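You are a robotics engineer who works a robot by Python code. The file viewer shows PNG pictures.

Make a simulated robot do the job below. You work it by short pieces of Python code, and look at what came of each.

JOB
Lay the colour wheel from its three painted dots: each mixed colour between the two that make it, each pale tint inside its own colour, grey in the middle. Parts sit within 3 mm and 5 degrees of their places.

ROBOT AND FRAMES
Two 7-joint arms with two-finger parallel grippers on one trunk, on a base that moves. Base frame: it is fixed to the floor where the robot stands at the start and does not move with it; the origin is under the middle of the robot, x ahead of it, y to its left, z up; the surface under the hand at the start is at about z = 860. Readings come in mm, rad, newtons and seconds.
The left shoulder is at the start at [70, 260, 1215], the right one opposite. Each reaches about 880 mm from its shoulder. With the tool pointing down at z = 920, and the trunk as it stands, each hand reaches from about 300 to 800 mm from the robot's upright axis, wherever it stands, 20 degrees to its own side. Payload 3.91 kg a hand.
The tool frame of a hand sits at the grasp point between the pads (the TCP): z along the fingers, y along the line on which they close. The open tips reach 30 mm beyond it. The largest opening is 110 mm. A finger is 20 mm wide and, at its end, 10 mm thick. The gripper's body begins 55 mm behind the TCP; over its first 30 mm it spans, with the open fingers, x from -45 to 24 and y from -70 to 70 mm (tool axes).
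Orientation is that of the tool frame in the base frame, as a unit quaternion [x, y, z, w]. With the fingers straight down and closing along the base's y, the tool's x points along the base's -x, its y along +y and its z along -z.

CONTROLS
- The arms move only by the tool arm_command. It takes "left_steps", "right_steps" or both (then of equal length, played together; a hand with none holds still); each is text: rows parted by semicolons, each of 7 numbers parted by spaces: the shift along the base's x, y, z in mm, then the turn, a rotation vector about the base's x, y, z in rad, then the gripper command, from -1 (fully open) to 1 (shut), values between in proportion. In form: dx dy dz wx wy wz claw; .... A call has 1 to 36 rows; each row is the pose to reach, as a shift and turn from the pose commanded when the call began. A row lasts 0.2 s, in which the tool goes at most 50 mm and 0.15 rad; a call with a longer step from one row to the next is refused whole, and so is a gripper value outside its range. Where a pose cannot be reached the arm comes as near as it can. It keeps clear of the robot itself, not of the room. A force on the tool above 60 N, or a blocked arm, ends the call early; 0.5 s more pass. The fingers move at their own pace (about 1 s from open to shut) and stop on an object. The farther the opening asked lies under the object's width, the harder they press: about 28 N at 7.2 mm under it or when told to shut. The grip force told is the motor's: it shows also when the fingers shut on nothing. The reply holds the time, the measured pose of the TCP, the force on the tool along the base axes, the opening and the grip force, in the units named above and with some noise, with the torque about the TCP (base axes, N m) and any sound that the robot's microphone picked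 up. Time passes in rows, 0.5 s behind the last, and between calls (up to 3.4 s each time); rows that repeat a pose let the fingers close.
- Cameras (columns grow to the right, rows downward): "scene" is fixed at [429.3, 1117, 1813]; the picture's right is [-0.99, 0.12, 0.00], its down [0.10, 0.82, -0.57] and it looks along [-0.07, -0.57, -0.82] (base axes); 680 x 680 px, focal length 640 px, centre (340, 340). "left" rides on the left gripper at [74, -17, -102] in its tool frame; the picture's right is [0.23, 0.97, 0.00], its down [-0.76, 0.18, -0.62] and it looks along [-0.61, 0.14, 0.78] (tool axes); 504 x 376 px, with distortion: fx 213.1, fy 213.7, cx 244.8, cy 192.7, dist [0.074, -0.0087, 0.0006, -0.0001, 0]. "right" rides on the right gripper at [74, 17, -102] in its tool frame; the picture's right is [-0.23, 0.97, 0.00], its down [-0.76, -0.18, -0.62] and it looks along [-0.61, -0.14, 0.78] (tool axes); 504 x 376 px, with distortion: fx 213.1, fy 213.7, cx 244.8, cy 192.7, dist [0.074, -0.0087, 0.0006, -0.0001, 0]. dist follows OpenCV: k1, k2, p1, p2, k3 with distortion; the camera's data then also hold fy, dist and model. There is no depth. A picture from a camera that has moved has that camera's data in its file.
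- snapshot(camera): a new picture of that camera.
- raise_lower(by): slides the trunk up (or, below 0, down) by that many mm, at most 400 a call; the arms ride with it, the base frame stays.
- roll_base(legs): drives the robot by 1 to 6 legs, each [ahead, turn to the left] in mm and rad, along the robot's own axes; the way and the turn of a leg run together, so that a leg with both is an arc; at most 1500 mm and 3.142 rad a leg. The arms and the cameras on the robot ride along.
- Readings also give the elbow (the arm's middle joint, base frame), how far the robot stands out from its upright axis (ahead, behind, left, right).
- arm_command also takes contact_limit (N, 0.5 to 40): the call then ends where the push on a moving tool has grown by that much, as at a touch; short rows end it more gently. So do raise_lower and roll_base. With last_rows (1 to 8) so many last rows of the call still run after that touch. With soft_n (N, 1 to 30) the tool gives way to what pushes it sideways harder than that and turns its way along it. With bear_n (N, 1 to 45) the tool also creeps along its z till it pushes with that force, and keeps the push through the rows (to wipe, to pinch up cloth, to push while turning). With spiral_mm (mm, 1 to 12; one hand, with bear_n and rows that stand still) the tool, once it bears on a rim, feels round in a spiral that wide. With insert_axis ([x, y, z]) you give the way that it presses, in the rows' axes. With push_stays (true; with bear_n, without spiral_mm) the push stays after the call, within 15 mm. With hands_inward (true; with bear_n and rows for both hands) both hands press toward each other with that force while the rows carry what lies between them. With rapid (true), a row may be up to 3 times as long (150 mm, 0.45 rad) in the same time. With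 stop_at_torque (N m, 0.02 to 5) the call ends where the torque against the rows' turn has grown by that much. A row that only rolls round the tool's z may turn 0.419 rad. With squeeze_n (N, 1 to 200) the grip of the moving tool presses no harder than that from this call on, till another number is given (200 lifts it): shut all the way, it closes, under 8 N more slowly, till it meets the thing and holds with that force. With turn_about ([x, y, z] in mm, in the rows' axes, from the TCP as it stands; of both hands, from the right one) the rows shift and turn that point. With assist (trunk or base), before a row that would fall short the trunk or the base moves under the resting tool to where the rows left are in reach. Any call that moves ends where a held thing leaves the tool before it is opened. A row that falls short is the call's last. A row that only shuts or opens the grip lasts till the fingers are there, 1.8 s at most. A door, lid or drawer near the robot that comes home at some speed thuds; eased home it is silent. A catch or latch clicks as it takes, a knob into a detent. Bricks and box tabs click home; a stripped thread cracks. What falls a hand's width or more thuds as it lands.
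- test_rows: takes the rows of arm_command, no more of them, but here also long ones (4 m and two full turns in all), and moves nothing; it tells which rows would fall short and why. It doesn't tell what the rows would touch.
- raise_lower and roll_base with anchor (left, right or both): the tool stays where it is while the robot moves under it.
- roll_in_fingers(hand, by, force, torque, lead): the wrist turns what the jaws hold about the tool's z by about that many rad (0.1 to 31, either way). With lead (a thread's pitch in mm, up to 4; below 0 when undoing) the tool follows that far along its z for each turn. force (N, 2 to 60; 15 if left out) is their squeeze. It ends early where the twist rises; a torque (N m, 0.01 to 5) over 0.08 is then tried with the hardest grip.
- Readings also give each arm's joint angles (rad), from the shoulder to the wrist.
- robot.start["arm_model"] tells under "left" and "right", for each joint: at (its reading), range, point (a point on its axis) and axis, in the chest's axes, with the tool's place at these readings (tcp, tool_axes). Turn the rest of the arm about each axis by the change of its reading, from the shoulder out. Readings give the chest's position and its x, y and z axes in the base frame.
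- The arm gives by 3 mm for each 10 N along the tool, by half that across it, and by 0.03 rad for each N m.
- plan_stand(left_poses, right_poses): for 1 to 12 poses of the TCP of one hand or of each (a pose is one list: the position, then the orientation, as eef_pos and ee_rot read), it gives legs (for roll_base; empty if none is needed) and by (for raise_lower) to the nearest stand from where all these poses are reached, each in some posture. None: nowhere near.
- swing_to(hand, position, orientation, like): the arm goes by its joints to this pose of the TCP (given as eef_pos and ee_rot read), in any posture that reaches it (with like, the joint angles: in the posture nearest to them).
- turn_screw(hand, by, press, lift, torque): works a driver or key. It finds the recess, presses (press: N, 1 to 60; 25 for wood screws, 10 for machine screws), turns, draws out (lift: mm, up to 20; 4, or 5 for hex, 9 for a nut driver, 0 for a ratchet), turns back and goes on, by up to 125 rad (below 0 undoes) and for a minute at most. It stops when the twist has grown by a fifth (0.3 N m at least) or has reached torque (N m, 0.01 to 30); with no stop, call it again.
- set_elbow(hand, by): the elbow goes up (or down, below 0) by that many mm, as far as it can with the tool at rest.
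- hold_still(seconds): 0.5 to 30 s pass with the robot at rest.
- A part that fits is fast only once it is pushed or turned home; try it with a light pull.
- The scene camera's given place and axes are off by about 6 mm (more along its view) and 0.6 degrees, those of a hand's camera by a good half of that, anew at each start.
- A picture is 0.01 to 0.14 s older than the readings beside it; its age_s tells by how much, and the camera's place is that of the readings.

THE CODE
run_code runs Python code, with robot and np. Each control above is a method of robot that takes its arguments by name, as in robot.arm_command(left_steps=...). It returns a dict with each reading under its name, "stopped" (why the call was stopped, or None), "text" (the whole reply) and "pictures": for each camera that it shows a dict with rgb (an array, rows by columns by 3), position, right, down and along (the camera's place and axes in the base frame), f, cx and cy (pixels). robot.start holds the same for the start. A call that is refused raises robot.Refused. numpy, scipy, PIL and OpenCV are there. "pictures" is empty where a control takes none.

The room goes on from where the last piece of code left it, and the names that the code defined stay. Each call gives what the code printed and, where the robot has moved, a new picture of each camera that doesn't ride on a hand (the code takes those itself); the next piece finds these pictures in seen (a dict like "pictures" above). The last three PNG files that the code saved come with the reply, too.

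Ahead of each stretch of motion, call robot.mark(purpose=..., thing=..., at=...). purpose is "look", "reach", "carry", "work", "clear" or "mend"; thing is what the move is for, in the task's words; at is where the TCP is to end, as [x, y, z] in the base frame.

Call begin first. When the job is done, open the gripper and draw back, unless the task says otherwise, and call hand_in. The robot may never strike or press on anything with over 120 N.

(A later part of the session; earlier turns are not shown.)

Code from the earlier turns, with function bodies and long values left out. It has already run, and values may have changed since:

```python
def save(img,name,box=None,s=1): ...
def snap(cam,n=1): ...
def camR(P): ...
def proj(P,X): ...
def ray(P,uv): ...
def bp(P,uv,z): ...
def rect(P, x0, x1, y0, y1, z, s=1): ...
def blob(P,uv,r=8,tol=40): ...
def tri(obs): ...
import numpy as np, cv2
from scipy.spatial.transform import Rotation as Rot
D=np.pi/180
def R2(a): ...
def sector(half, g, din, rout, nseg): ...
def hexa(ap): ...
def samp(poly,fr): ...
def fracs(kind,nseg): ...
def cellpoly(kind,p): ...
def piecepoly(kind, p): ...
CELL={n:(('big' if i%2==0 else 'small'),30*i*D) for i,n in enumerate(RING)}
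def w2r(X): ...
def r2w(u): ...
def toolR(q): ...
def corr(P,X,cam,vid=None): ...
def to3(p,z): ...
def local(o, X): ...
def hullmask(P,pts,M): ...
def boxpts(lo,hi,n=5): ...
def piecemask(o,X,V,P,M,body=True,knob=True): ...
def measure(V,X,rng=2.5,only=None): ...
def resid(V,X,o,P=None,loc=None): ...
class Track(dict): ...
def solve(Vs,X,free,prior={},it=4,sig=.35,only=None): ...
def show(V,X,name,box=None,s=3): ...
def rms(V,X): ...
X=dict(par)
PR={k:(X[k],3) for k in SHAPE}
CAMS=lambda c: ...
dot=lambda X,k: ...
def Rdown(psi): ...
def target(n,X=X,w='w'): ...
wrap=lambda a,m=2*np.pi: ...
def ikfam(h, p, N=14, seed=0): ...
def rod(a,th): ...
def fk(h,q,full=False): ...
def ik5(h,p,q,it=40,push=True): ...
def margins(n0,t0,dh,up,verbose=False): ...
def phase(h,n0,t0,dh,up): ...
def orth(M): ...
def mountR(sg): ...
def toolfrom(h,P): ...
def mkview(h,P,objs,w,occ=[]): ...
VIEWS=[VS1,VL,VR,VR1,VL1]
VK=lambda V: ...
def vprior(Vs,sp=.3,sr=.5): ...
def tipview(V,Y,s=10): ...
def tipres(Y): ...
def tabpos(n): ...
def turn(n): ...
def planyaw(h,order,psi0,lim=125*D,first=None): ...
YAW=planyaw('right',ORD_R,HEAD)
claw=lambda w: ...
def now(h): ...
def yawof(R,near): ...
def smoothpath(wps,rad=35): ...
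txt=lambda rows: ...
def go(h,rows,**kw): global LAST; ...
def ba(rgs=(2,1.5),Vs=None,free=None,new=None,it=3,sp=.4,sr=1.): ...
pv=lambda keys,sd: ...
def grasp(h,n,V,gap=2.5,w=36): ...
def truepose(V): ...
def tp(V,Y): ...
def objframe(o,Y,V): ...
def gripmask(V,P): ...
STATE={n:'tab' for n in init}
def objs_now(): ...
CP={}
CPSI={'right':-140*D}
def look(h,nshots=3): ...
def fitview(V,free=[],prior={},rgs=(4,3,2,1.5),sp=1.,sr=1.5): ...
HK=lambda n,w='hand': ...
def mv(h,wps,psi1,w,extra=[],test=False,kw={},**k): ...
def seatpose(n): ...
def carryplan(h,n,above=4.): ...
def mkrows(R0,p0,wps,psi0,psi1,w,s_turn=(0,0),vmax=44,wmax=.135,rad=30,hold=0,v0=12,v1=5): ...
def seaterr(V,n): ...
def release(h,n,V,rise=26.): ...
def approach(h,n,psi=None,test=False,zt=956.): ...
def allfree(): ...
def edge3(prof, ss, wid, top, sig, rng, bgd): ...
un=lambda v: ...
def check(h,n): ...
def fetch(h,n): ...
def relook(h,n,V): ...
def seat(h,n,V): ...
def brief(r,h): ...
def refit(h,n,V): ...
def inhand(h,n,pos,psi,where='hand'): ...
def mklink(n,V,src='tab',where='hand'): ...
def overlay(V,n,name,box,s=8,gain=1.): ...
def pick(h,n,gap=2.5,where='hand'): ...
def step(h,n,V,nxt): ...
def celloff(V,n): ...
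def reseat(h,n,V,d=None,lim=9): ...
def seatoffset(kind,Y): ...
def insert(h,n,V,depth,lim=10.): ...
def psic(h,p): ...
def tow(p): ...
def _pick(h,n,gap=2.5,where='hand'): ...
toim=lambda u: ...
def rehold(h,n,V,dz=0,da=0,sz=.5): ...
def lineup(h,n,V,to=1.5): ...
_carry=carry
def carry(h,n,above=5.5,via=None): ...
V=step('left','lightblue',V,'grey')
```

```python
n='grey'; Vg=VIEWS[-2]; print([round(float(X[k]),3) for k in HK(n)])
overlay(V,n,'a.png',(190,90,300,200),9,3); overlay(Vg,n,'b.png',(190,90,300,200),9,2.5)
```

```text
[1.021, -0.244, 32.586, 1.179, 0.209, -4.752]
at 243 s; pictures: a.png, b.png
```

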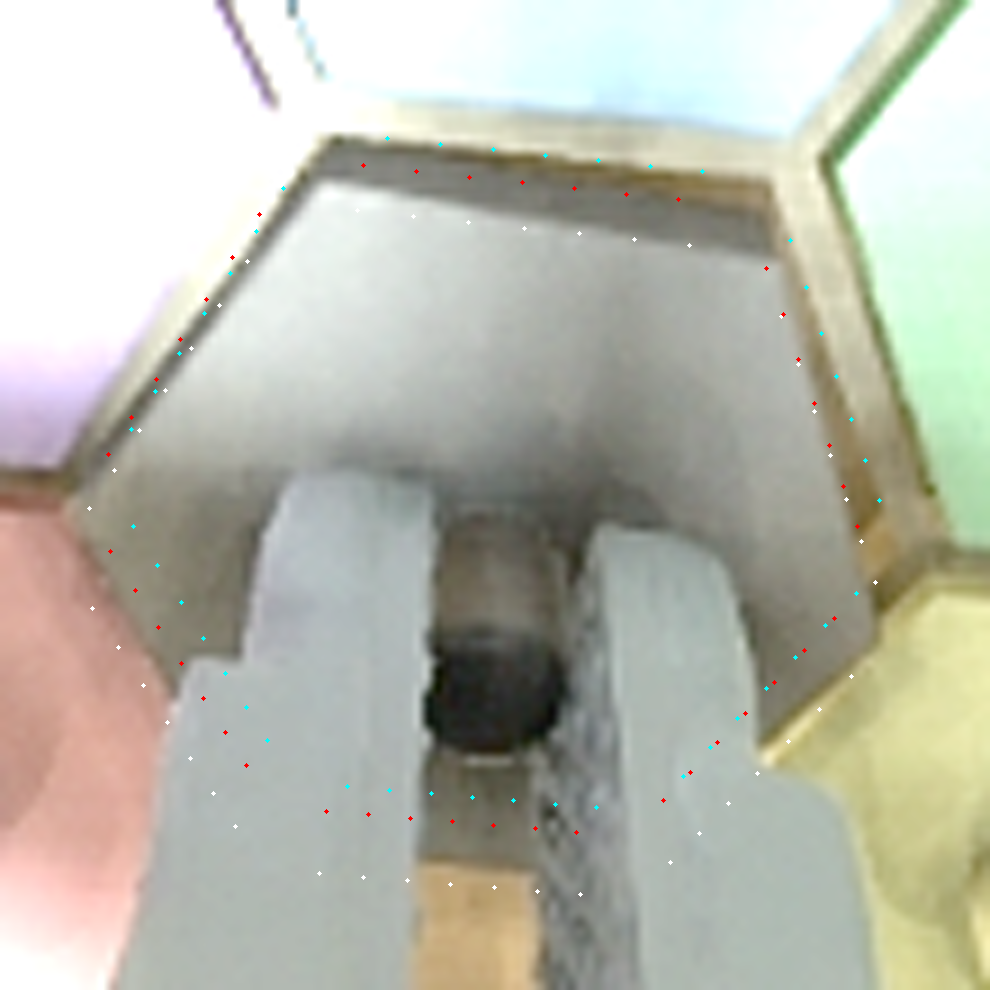

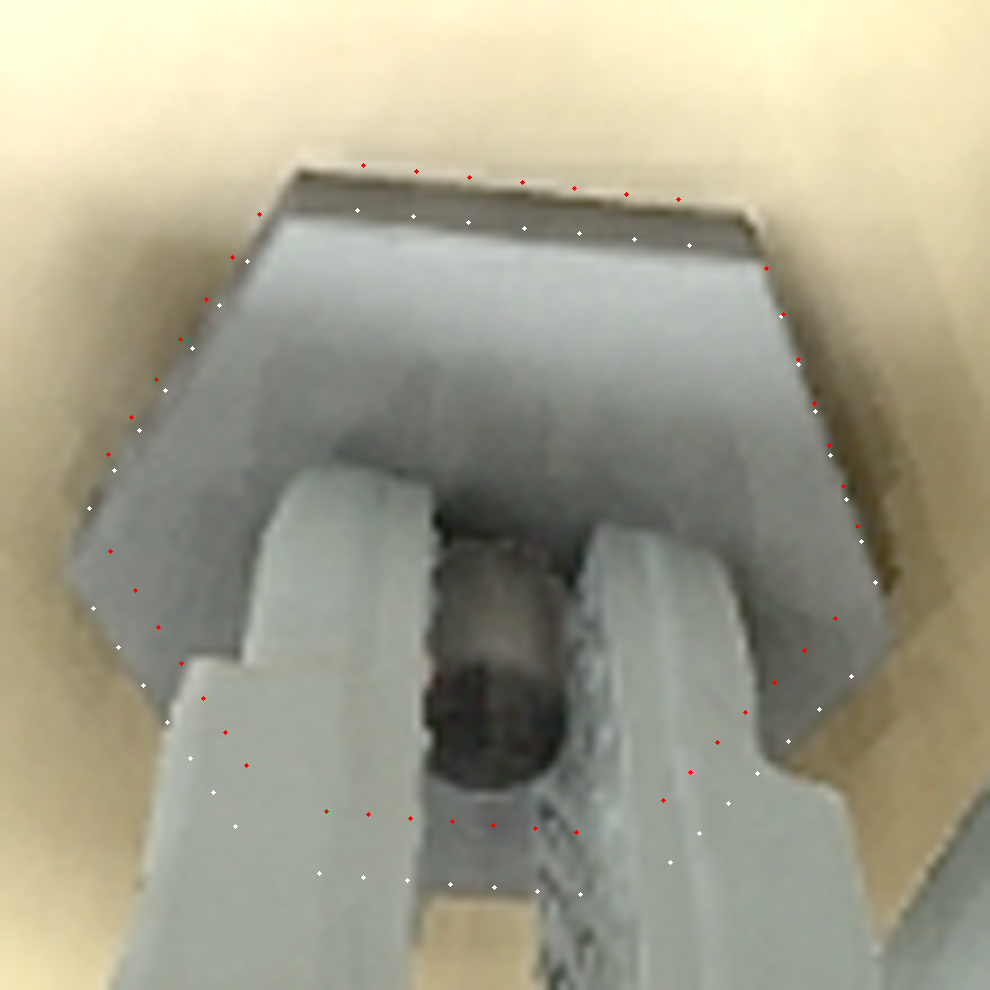

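```python
k0=HK(n); X.update(zip(k0,[.48,.15,32.32,1.18,0,0]))
rehold('left',n,V,3.5,-.08,2.)
sd=fitview(V,HK(n,STATE[n]),PR,rgs=(2,1.5)); print(rms(V,X),[round(float(X[k]),3) for k in HK(n,STATE[n])])
print(resid(V,X,('piece',n,STATE[n])).round(2)); print(seaterr(V,n)); overlay(V,n,'a.png',(190,90,300,200),9,2.5)
```

```text
new hold [0.041, -0.06, 3.485, -0.055, 0.429, 5.151] [0.248, 0.16, 0.729, 0.01, 7.55, 12.905] (26, 0.13)
{'w': (20, 0.27), 'green': (35, 0.34), 'lavender': (42, 0.31), 'purple': (24, 0.64), 'lime': (43, 0.15), 'yellow': (32, 0.19), 'red': (30, 0.2), 'paleyellow': (22, 0.35), 'mint': (42, 0.19), 'lightblue': (30, 0.15), 'magenta': (45, 0.33), 'pink': (22, 0.7), 'grey': (26, 0.1), 'teal': (7, 0.2)} [0.53, 0.082, 35.851, 1.123, 0.155, 4.506]
[ 0.06  0.36 -0.05 -0.03 -0.09 -0.05 -0.05  0.06 -0.02 -0.22 -0.03  0.47
  0.46  0.46  0.02 -0.1  -0.04 -0.18 -0.21 -0.1   0.32  0.85  0.39 -0.01
  0.09  0.12]
(array([0.42233336, 1.56054505]), np.float64(0.05899459833087162), np.float64(0.881638044871238))
at 243 s; pictures: a.png
```

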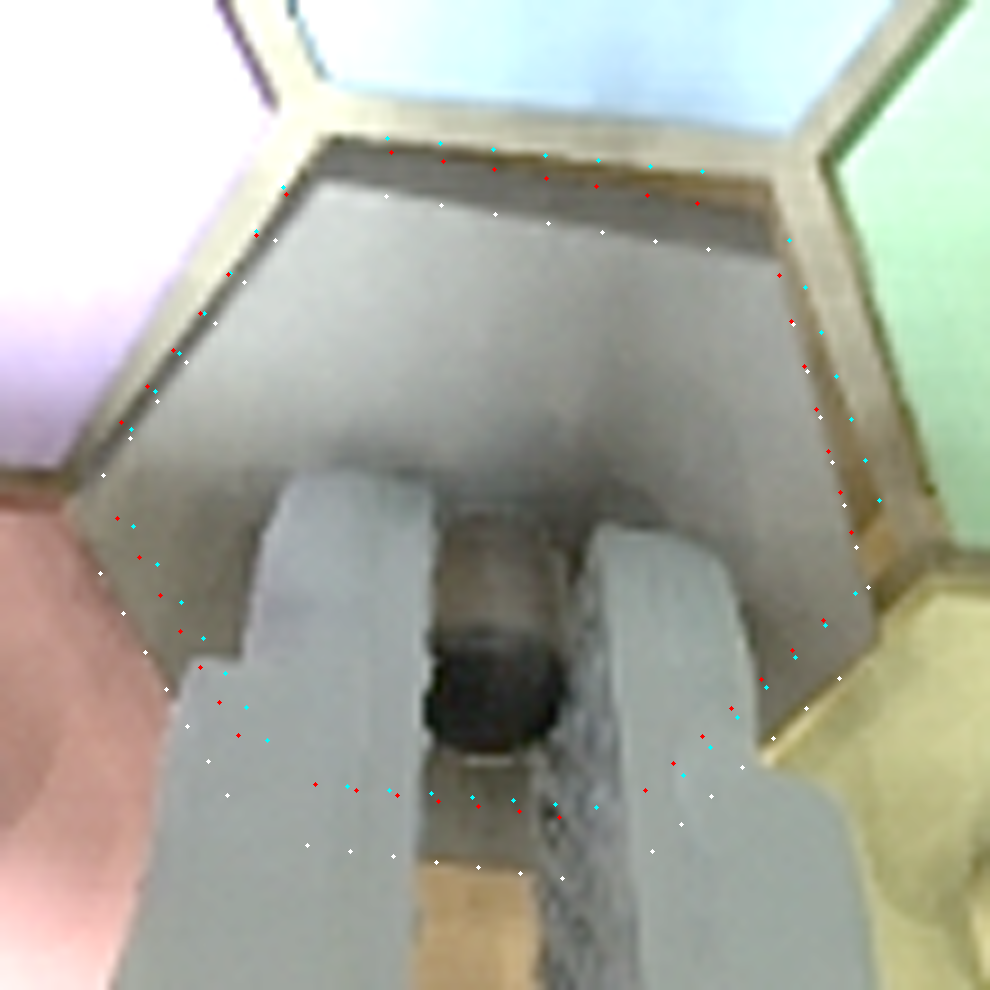

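```python
V=lineup('left',n,V,1.8); overlay(V,n,'a.png',(190,90,300,200),9,2.5)
```

```text
t 243.8 stop None pos [519.1, 367.3, 934.5] F [-0.4, -0.3, -0.3] w 10.6 q [1.32, 0.28, -1.85, 1.45, -1.19, -0.2, 1.8]
lineup applied [0.34 0.86] left [0.6  0.49] 0.23 1.2 {'w': (18, 0.16), 'green': (40, 0.37), 'teal': (11, 0.12), 'lavender': (42, 0.31), 'purple': (21, 0.61), 'lime': (43, 0.11), 'yellow': (28, 0.24), 'grey': (24, 0.46), 'red': (32, 0.28), 'paleyellow': (20, 0.25), 'mint': (44, 0.17), 'lightblue': (31, 0.12), 'magenta': (45, 0.35), 'pink': (25, 0.59)} [-0.024, -0.037, 0.009, -0.001, -0.151, -0.008]
at 244 s; pictures: scene, a.png
```

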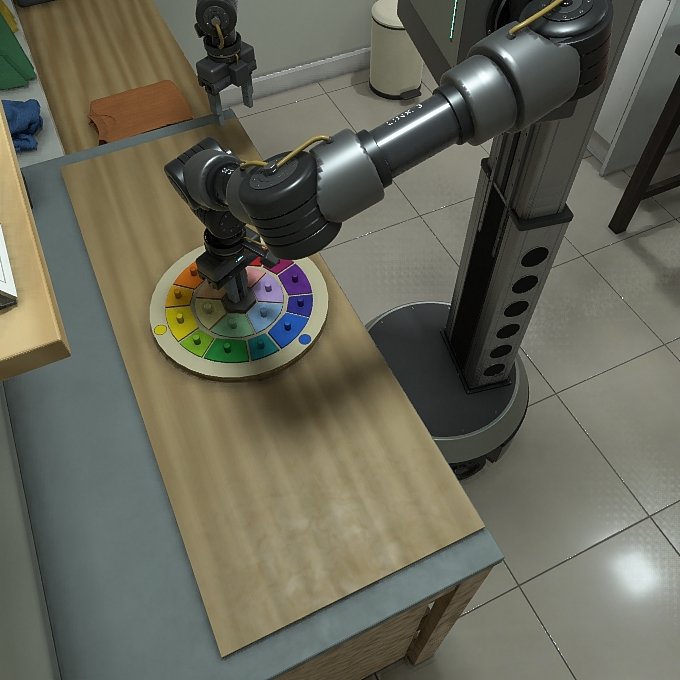

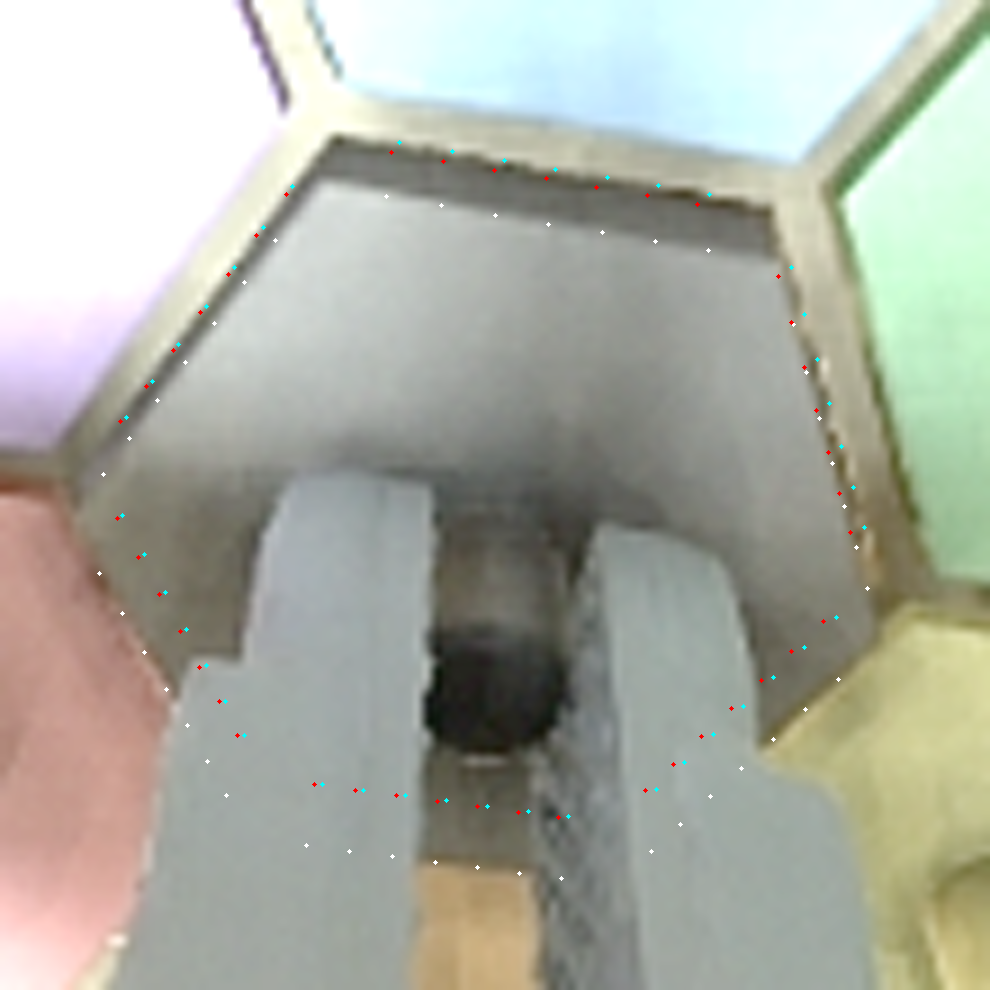

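```python
V=step('left','grey',V,None); print(STATE); save(V['P']['rgb'],'b.png',(0,0,504,260),3)
```

```text
corr [0.6  0.49] 0.23 up 1.2
t 245.3 stop None pos [520.4, 368.4, 927.0] F [-0.2, -1.1, -0.7] w 10.6 q [1.31, 0.28, -1.85, 1.43, -1.18, -0.2, 1.79]
{'w': (15, 0.27), 'green': (36, 0.31), 'teal': (11, 0.19), 'lavender': (43, 0.36), 'purple': (20, 0.58), 'lime': (43, 0.09), 'yellow': (28, 0.28), 'grey': (19, 0.8), 'red': (29, 0.31), 'paleyellow': (18, 0.25), 'mint': (45, 0.17), 'lightblue': (31, 0.1), 'magenta': (39, 0.38), 'pink': (27, 0.6)} err [-0.4  -0.05] 1.26 depth 5.72 hand down 5.79 in hand change [-0.117  0.004 -0.07  -0.025]
t 246.7 stop None pos [520.4, 368.3, 951.3] F [-1.2, 0.5, 0.3] w 33.6 q [1.35, 0.3, -1.83, 1.49, -1.23, -0.19, 1.83]
grey in cell {'w': (27, 0.17), 'green': (38, 0.28), 'teal': (11, 0.09), 'lavender': (39, 0.19), 'purple': (24, 0.46), 'lime': (42, 0.08), 'yellow': (23, 0.32), 'peach': (19, 0.44), 'grey': (14, 0.08), 'red': (31, 0.33), 'paleyellow': (17, 0.29), 'mint': (41, 0.18), 'lightblue': (31, 0.11), 'magenta': (46, 0.29), 'pink': (21, 0.6), 'orange': (13, 0.08)} [-0.08 -0.34] 0.67 true-cmd [ 0.78 -0.16 -0.02]
{'redorange': 'in', 'blue': 'in', 'green': 'in', 'teal': 'in', 'lavender': 'in', 'purple': 'in', 'amber': 'in', 'lime': 'in', 'yellow': 'in', 'peach': 'in', 'grey': 'in', 'red': 'in', 'indigo': 'in', 'paleyellow': 'in', 'mint': 'in', 'lightblue': 'in', 'magenta': 'in', 'pink': 'in', 'orange': 'in'}
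at 247 s; pictures: scene, b.png
```

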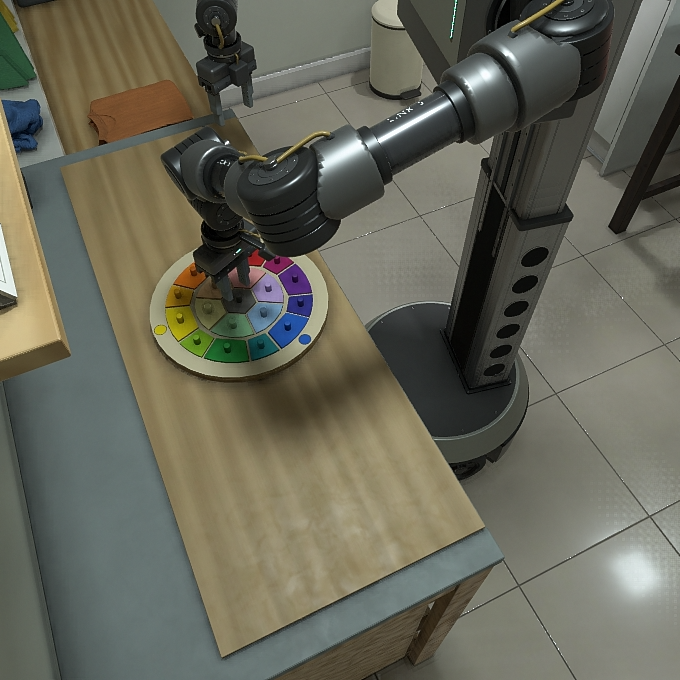

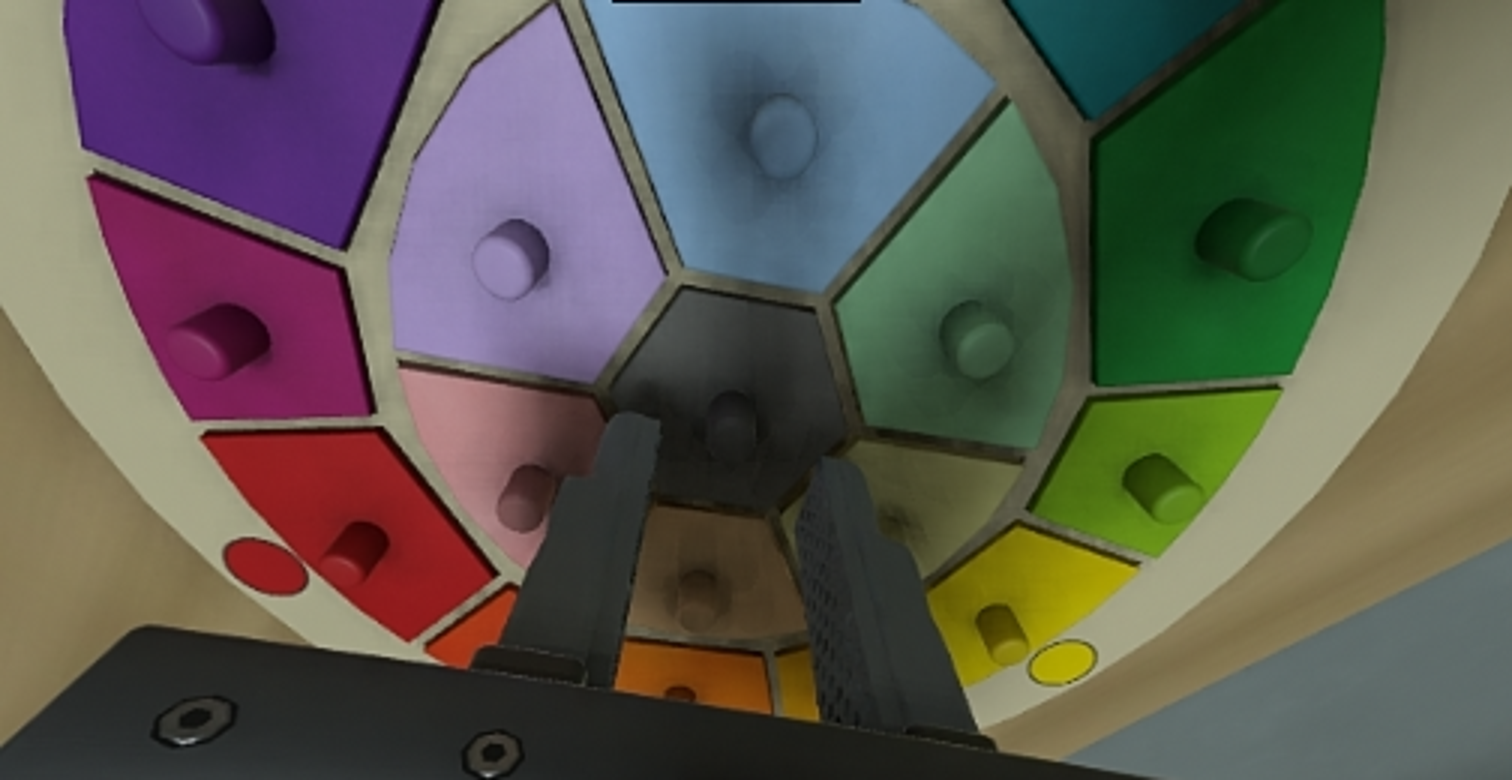

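```python
wps=[CP['left']+[0,4,50],np.array([420,590,1090.])]; k=dict(v0=22,v1=12)
N,t=mv('left',wps,CPSI['left'],(34,110),test=True,**k); print(N,t)
if 'every row' in t:
    robot.mark(purpose='clear',thing='colour wheel',at=[420,590,1090])
    r=mv('left',wps,CPSI['left'],(34,110),**k)
    VF=look('left',6); fitview(VF); VIEWS.append(VF); print(rms(VF,X))
    SF=snap('scene',8); save(rect(corr(SF,X,'scene'),340,700,188,548,X['qz'],3),'a.png'); save(VF['P']['rgb'],'b.png',(60,20,440,260),3.5)
    ba((1.5,),free=allfree(),sp=.9,sr=1.4,new=VIEWS[-2:],it=2)
    # each piece's own height, from all views that show it in its cell
    def objframe(o,Y,V,_f=objframe):
        R,t=_f(o,Y,V)
        if o[0]=='piece' and o[2]=='in':
            k=o[1]+'@in'; t=t+[0,0,Y.get(k+'_dz',0.)]; R=Rot.from_rotvec([Y.get(k+'_rx',0.)*1e-3,Y.get(k+'_ry',0.)*1e-3,0]).as_matrix()@R
        return R,t
    for n in CELL:
        Y=dict(X); o=('piece',n,'in'); kk=[f'{n}@in_{c}' for c in('x','y','a','dz','rx','ry')]
        Vs=[W_ for W_ in VIEWS if o in W_['m']]; sd=solve(Vs,Y,kk,{kk[3]:(0,3),kk[4]:(0,60),kk[5]:(0,60)},only=[o])
        T,a=seatpose(n); print(f"{n:11s} off {np.hypot(Y[kk[0]]-T[0],Y[kk[1]]-T[1]):.1f} mm  turn {wrap(Y[kk[2]]-a,60*D if n=='grey' else 2*np.pi)/D:5.1f} deg  height {Y[kk[3]]:5.1f}+-{sd[kk[3]]:.1f} tilt {np.hypot(Y[kk[4]],Y[kk[5]])*1e-3/D:.1f} views {len(Vs)}")
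    print('top above ribs',X['qz']-X['wz'])
```

```text
9 every row is in reach
t 249.0 stop None pos [418.3, 591.3, 1091.1] F [-0.7, -0.2, 0.3] w 109.7 q [1.8, 0.95, -2.04, 2.06, -1.26, -0.01, 1.72]
{'w': (12, 0.07), 'blue': (26, 0.26), 'green': (33, 0.35), 'teal': (38, 0.24), 'lavender': (23, 0.41), 'lime': (30, 0.14), 'grey': (19, 0.23), 'paleyellow': (17, 0.33), 'mint': (26, 0.41), 'lightblue': (39, 0.1), 'pink': (18, 0.2)}
red         off 0.4 mm  turn  -0.2 deg  height   0.1+-0.1 tilt 1.0 views 14
redorange   off 0.5 mm  turn  -0.3 deg  height  -0.1+-0.0 tilt 0.6 views 25
orange      off 0.5 mm  turn   0.1 deg  height  -0.0+-0.1 tilt 0.2 views 13
amber       off 0.5 mm  turn  -0.2 deg  height  -0.1+-0.0 tilt 0.1 views 26
yellow      off 0.7 mm  turn  -0.0 deg  height  -0.1+-0.0 tilt 0.3 views 34
lime        off 0.3 mm  turn   0.4 deg  height  -0.1+-0.0 tilt 0.4 views 28
green       off 0.3 mm  turn  -0.2 deg  height   0.1+-0.0 tilt 0.3 views 36
teal        off 0.4 mm  turn   0.3 deg  height  -0.1+-0.0 tilt 0.4 views 26
blue        off 1.0 mm  turn  -0.0 deg  height   0.1+-0.0 tilt 0.4 views 31
indigo      off 0.6 mm  turn  -0.2 deg  height  -0.1+-0.1 tilt 0.5 views 11
purple      off 0.6 mm  turn   0.1 deg  height   0.1+-0.1 tilt 0.7 views 24
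magenta     off 0.4 mm  turn   0.0 deg  height   0.5+-0.1 tilt 0.3 views 11
pink        off 0.7 mm  turn   0.8 deg  height  -0.8+-0.4 tilt 0.9 views 11
peach       off 0.5 mm  turn   0.3 deg  height  -0.3+-0.1 tilt 0.8 views 17
paleyellow  off 0.6 mm  turn  -1.0 deg  height  -0.0+-0.2 tilt 1.0 views 10
mint        off 0.5 mm  turn  -0.1 deg  height  -0.2+-0.1 tilt 1.0 views 9
lightblue   off 0.8 mm  turn  -0.6 deg  height  -0.2+-0.3 tilt 1.1 views 6
lavender    off 0.4 mm  turn   0.1 deg  height  -0.0+-0.0 tilt 0.4 views 30
grey        off 0.4 mm  turn  -0.8 deg  height  -0.0+-1.3 tilt 0.5 views 2
top above ribs 2.86601099657571
at 249 s; pictures: scene, a.png, b.png
```

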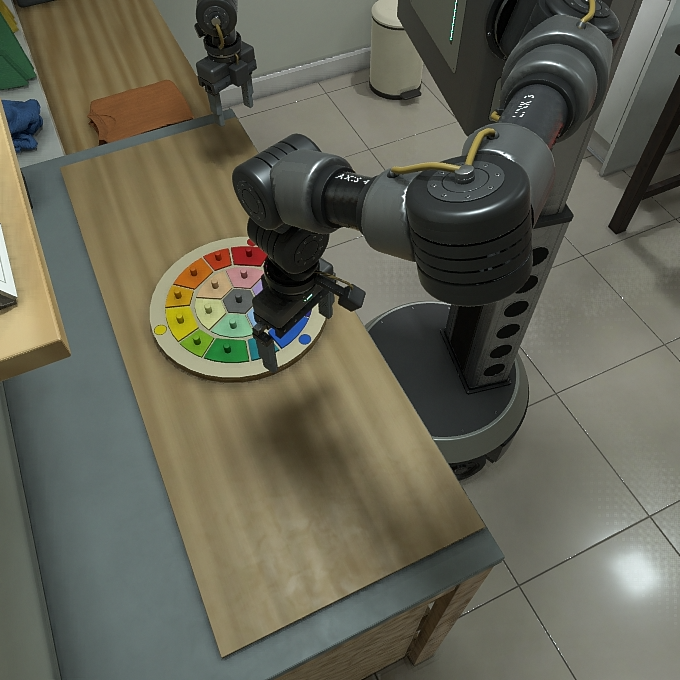

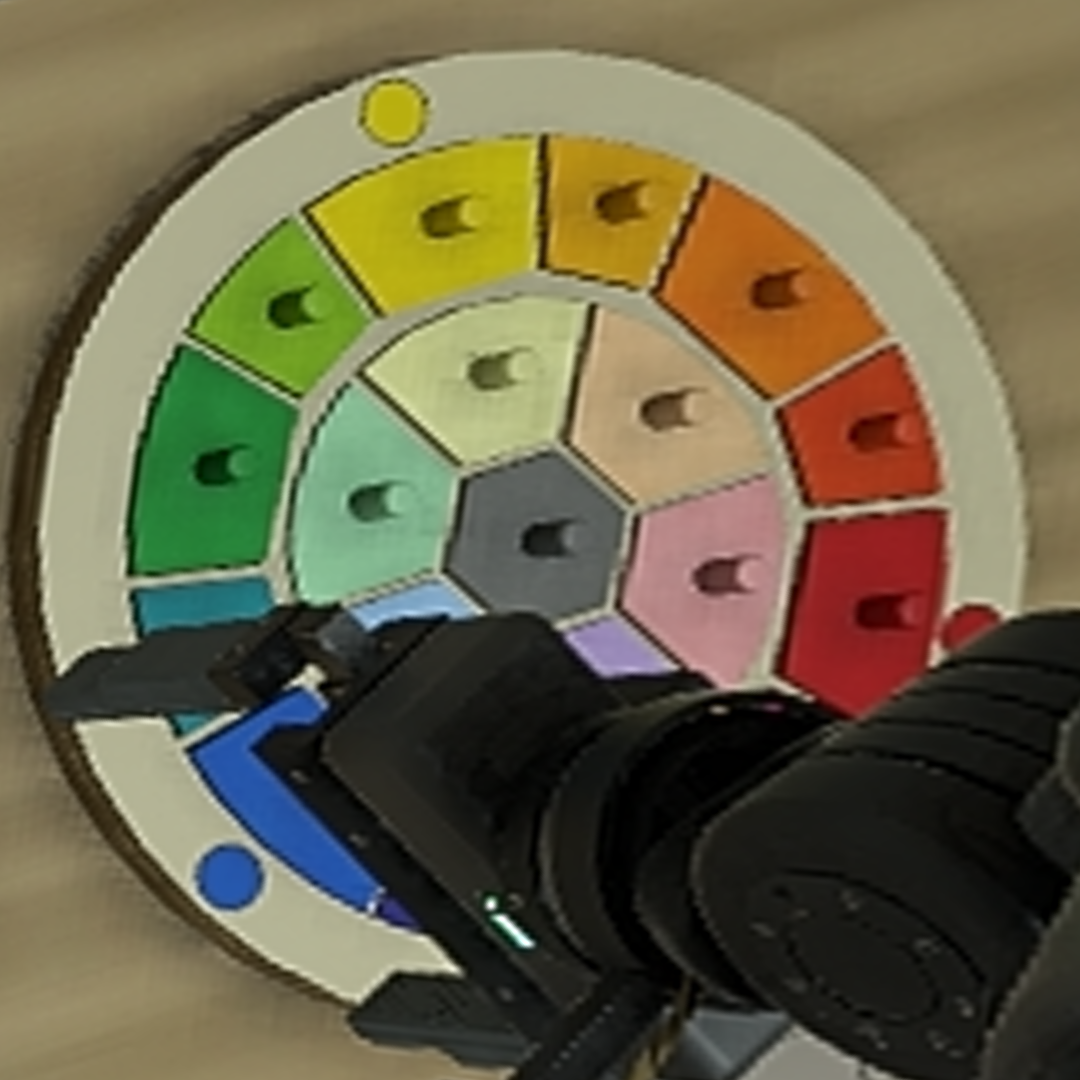

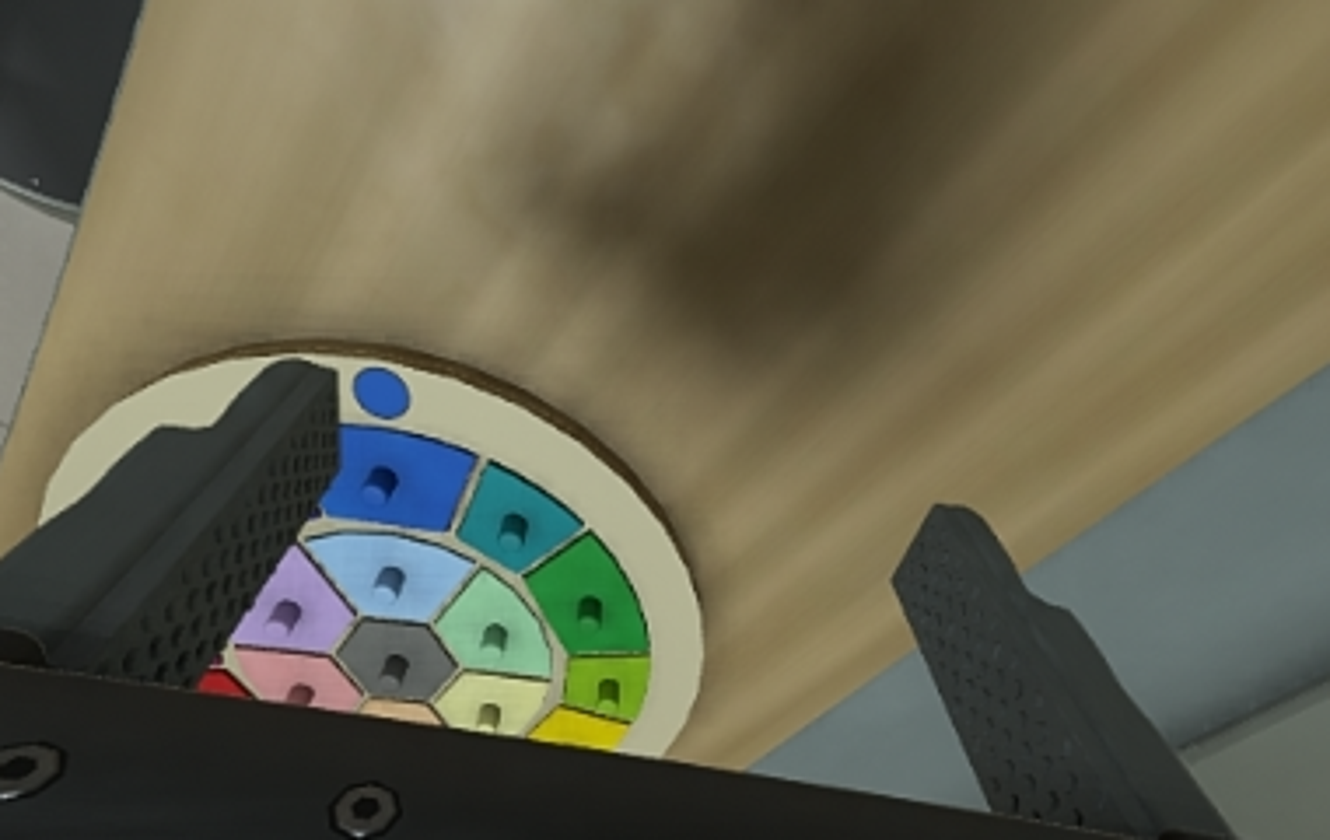

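Request:
hand_in()

```text
Handed in.
```

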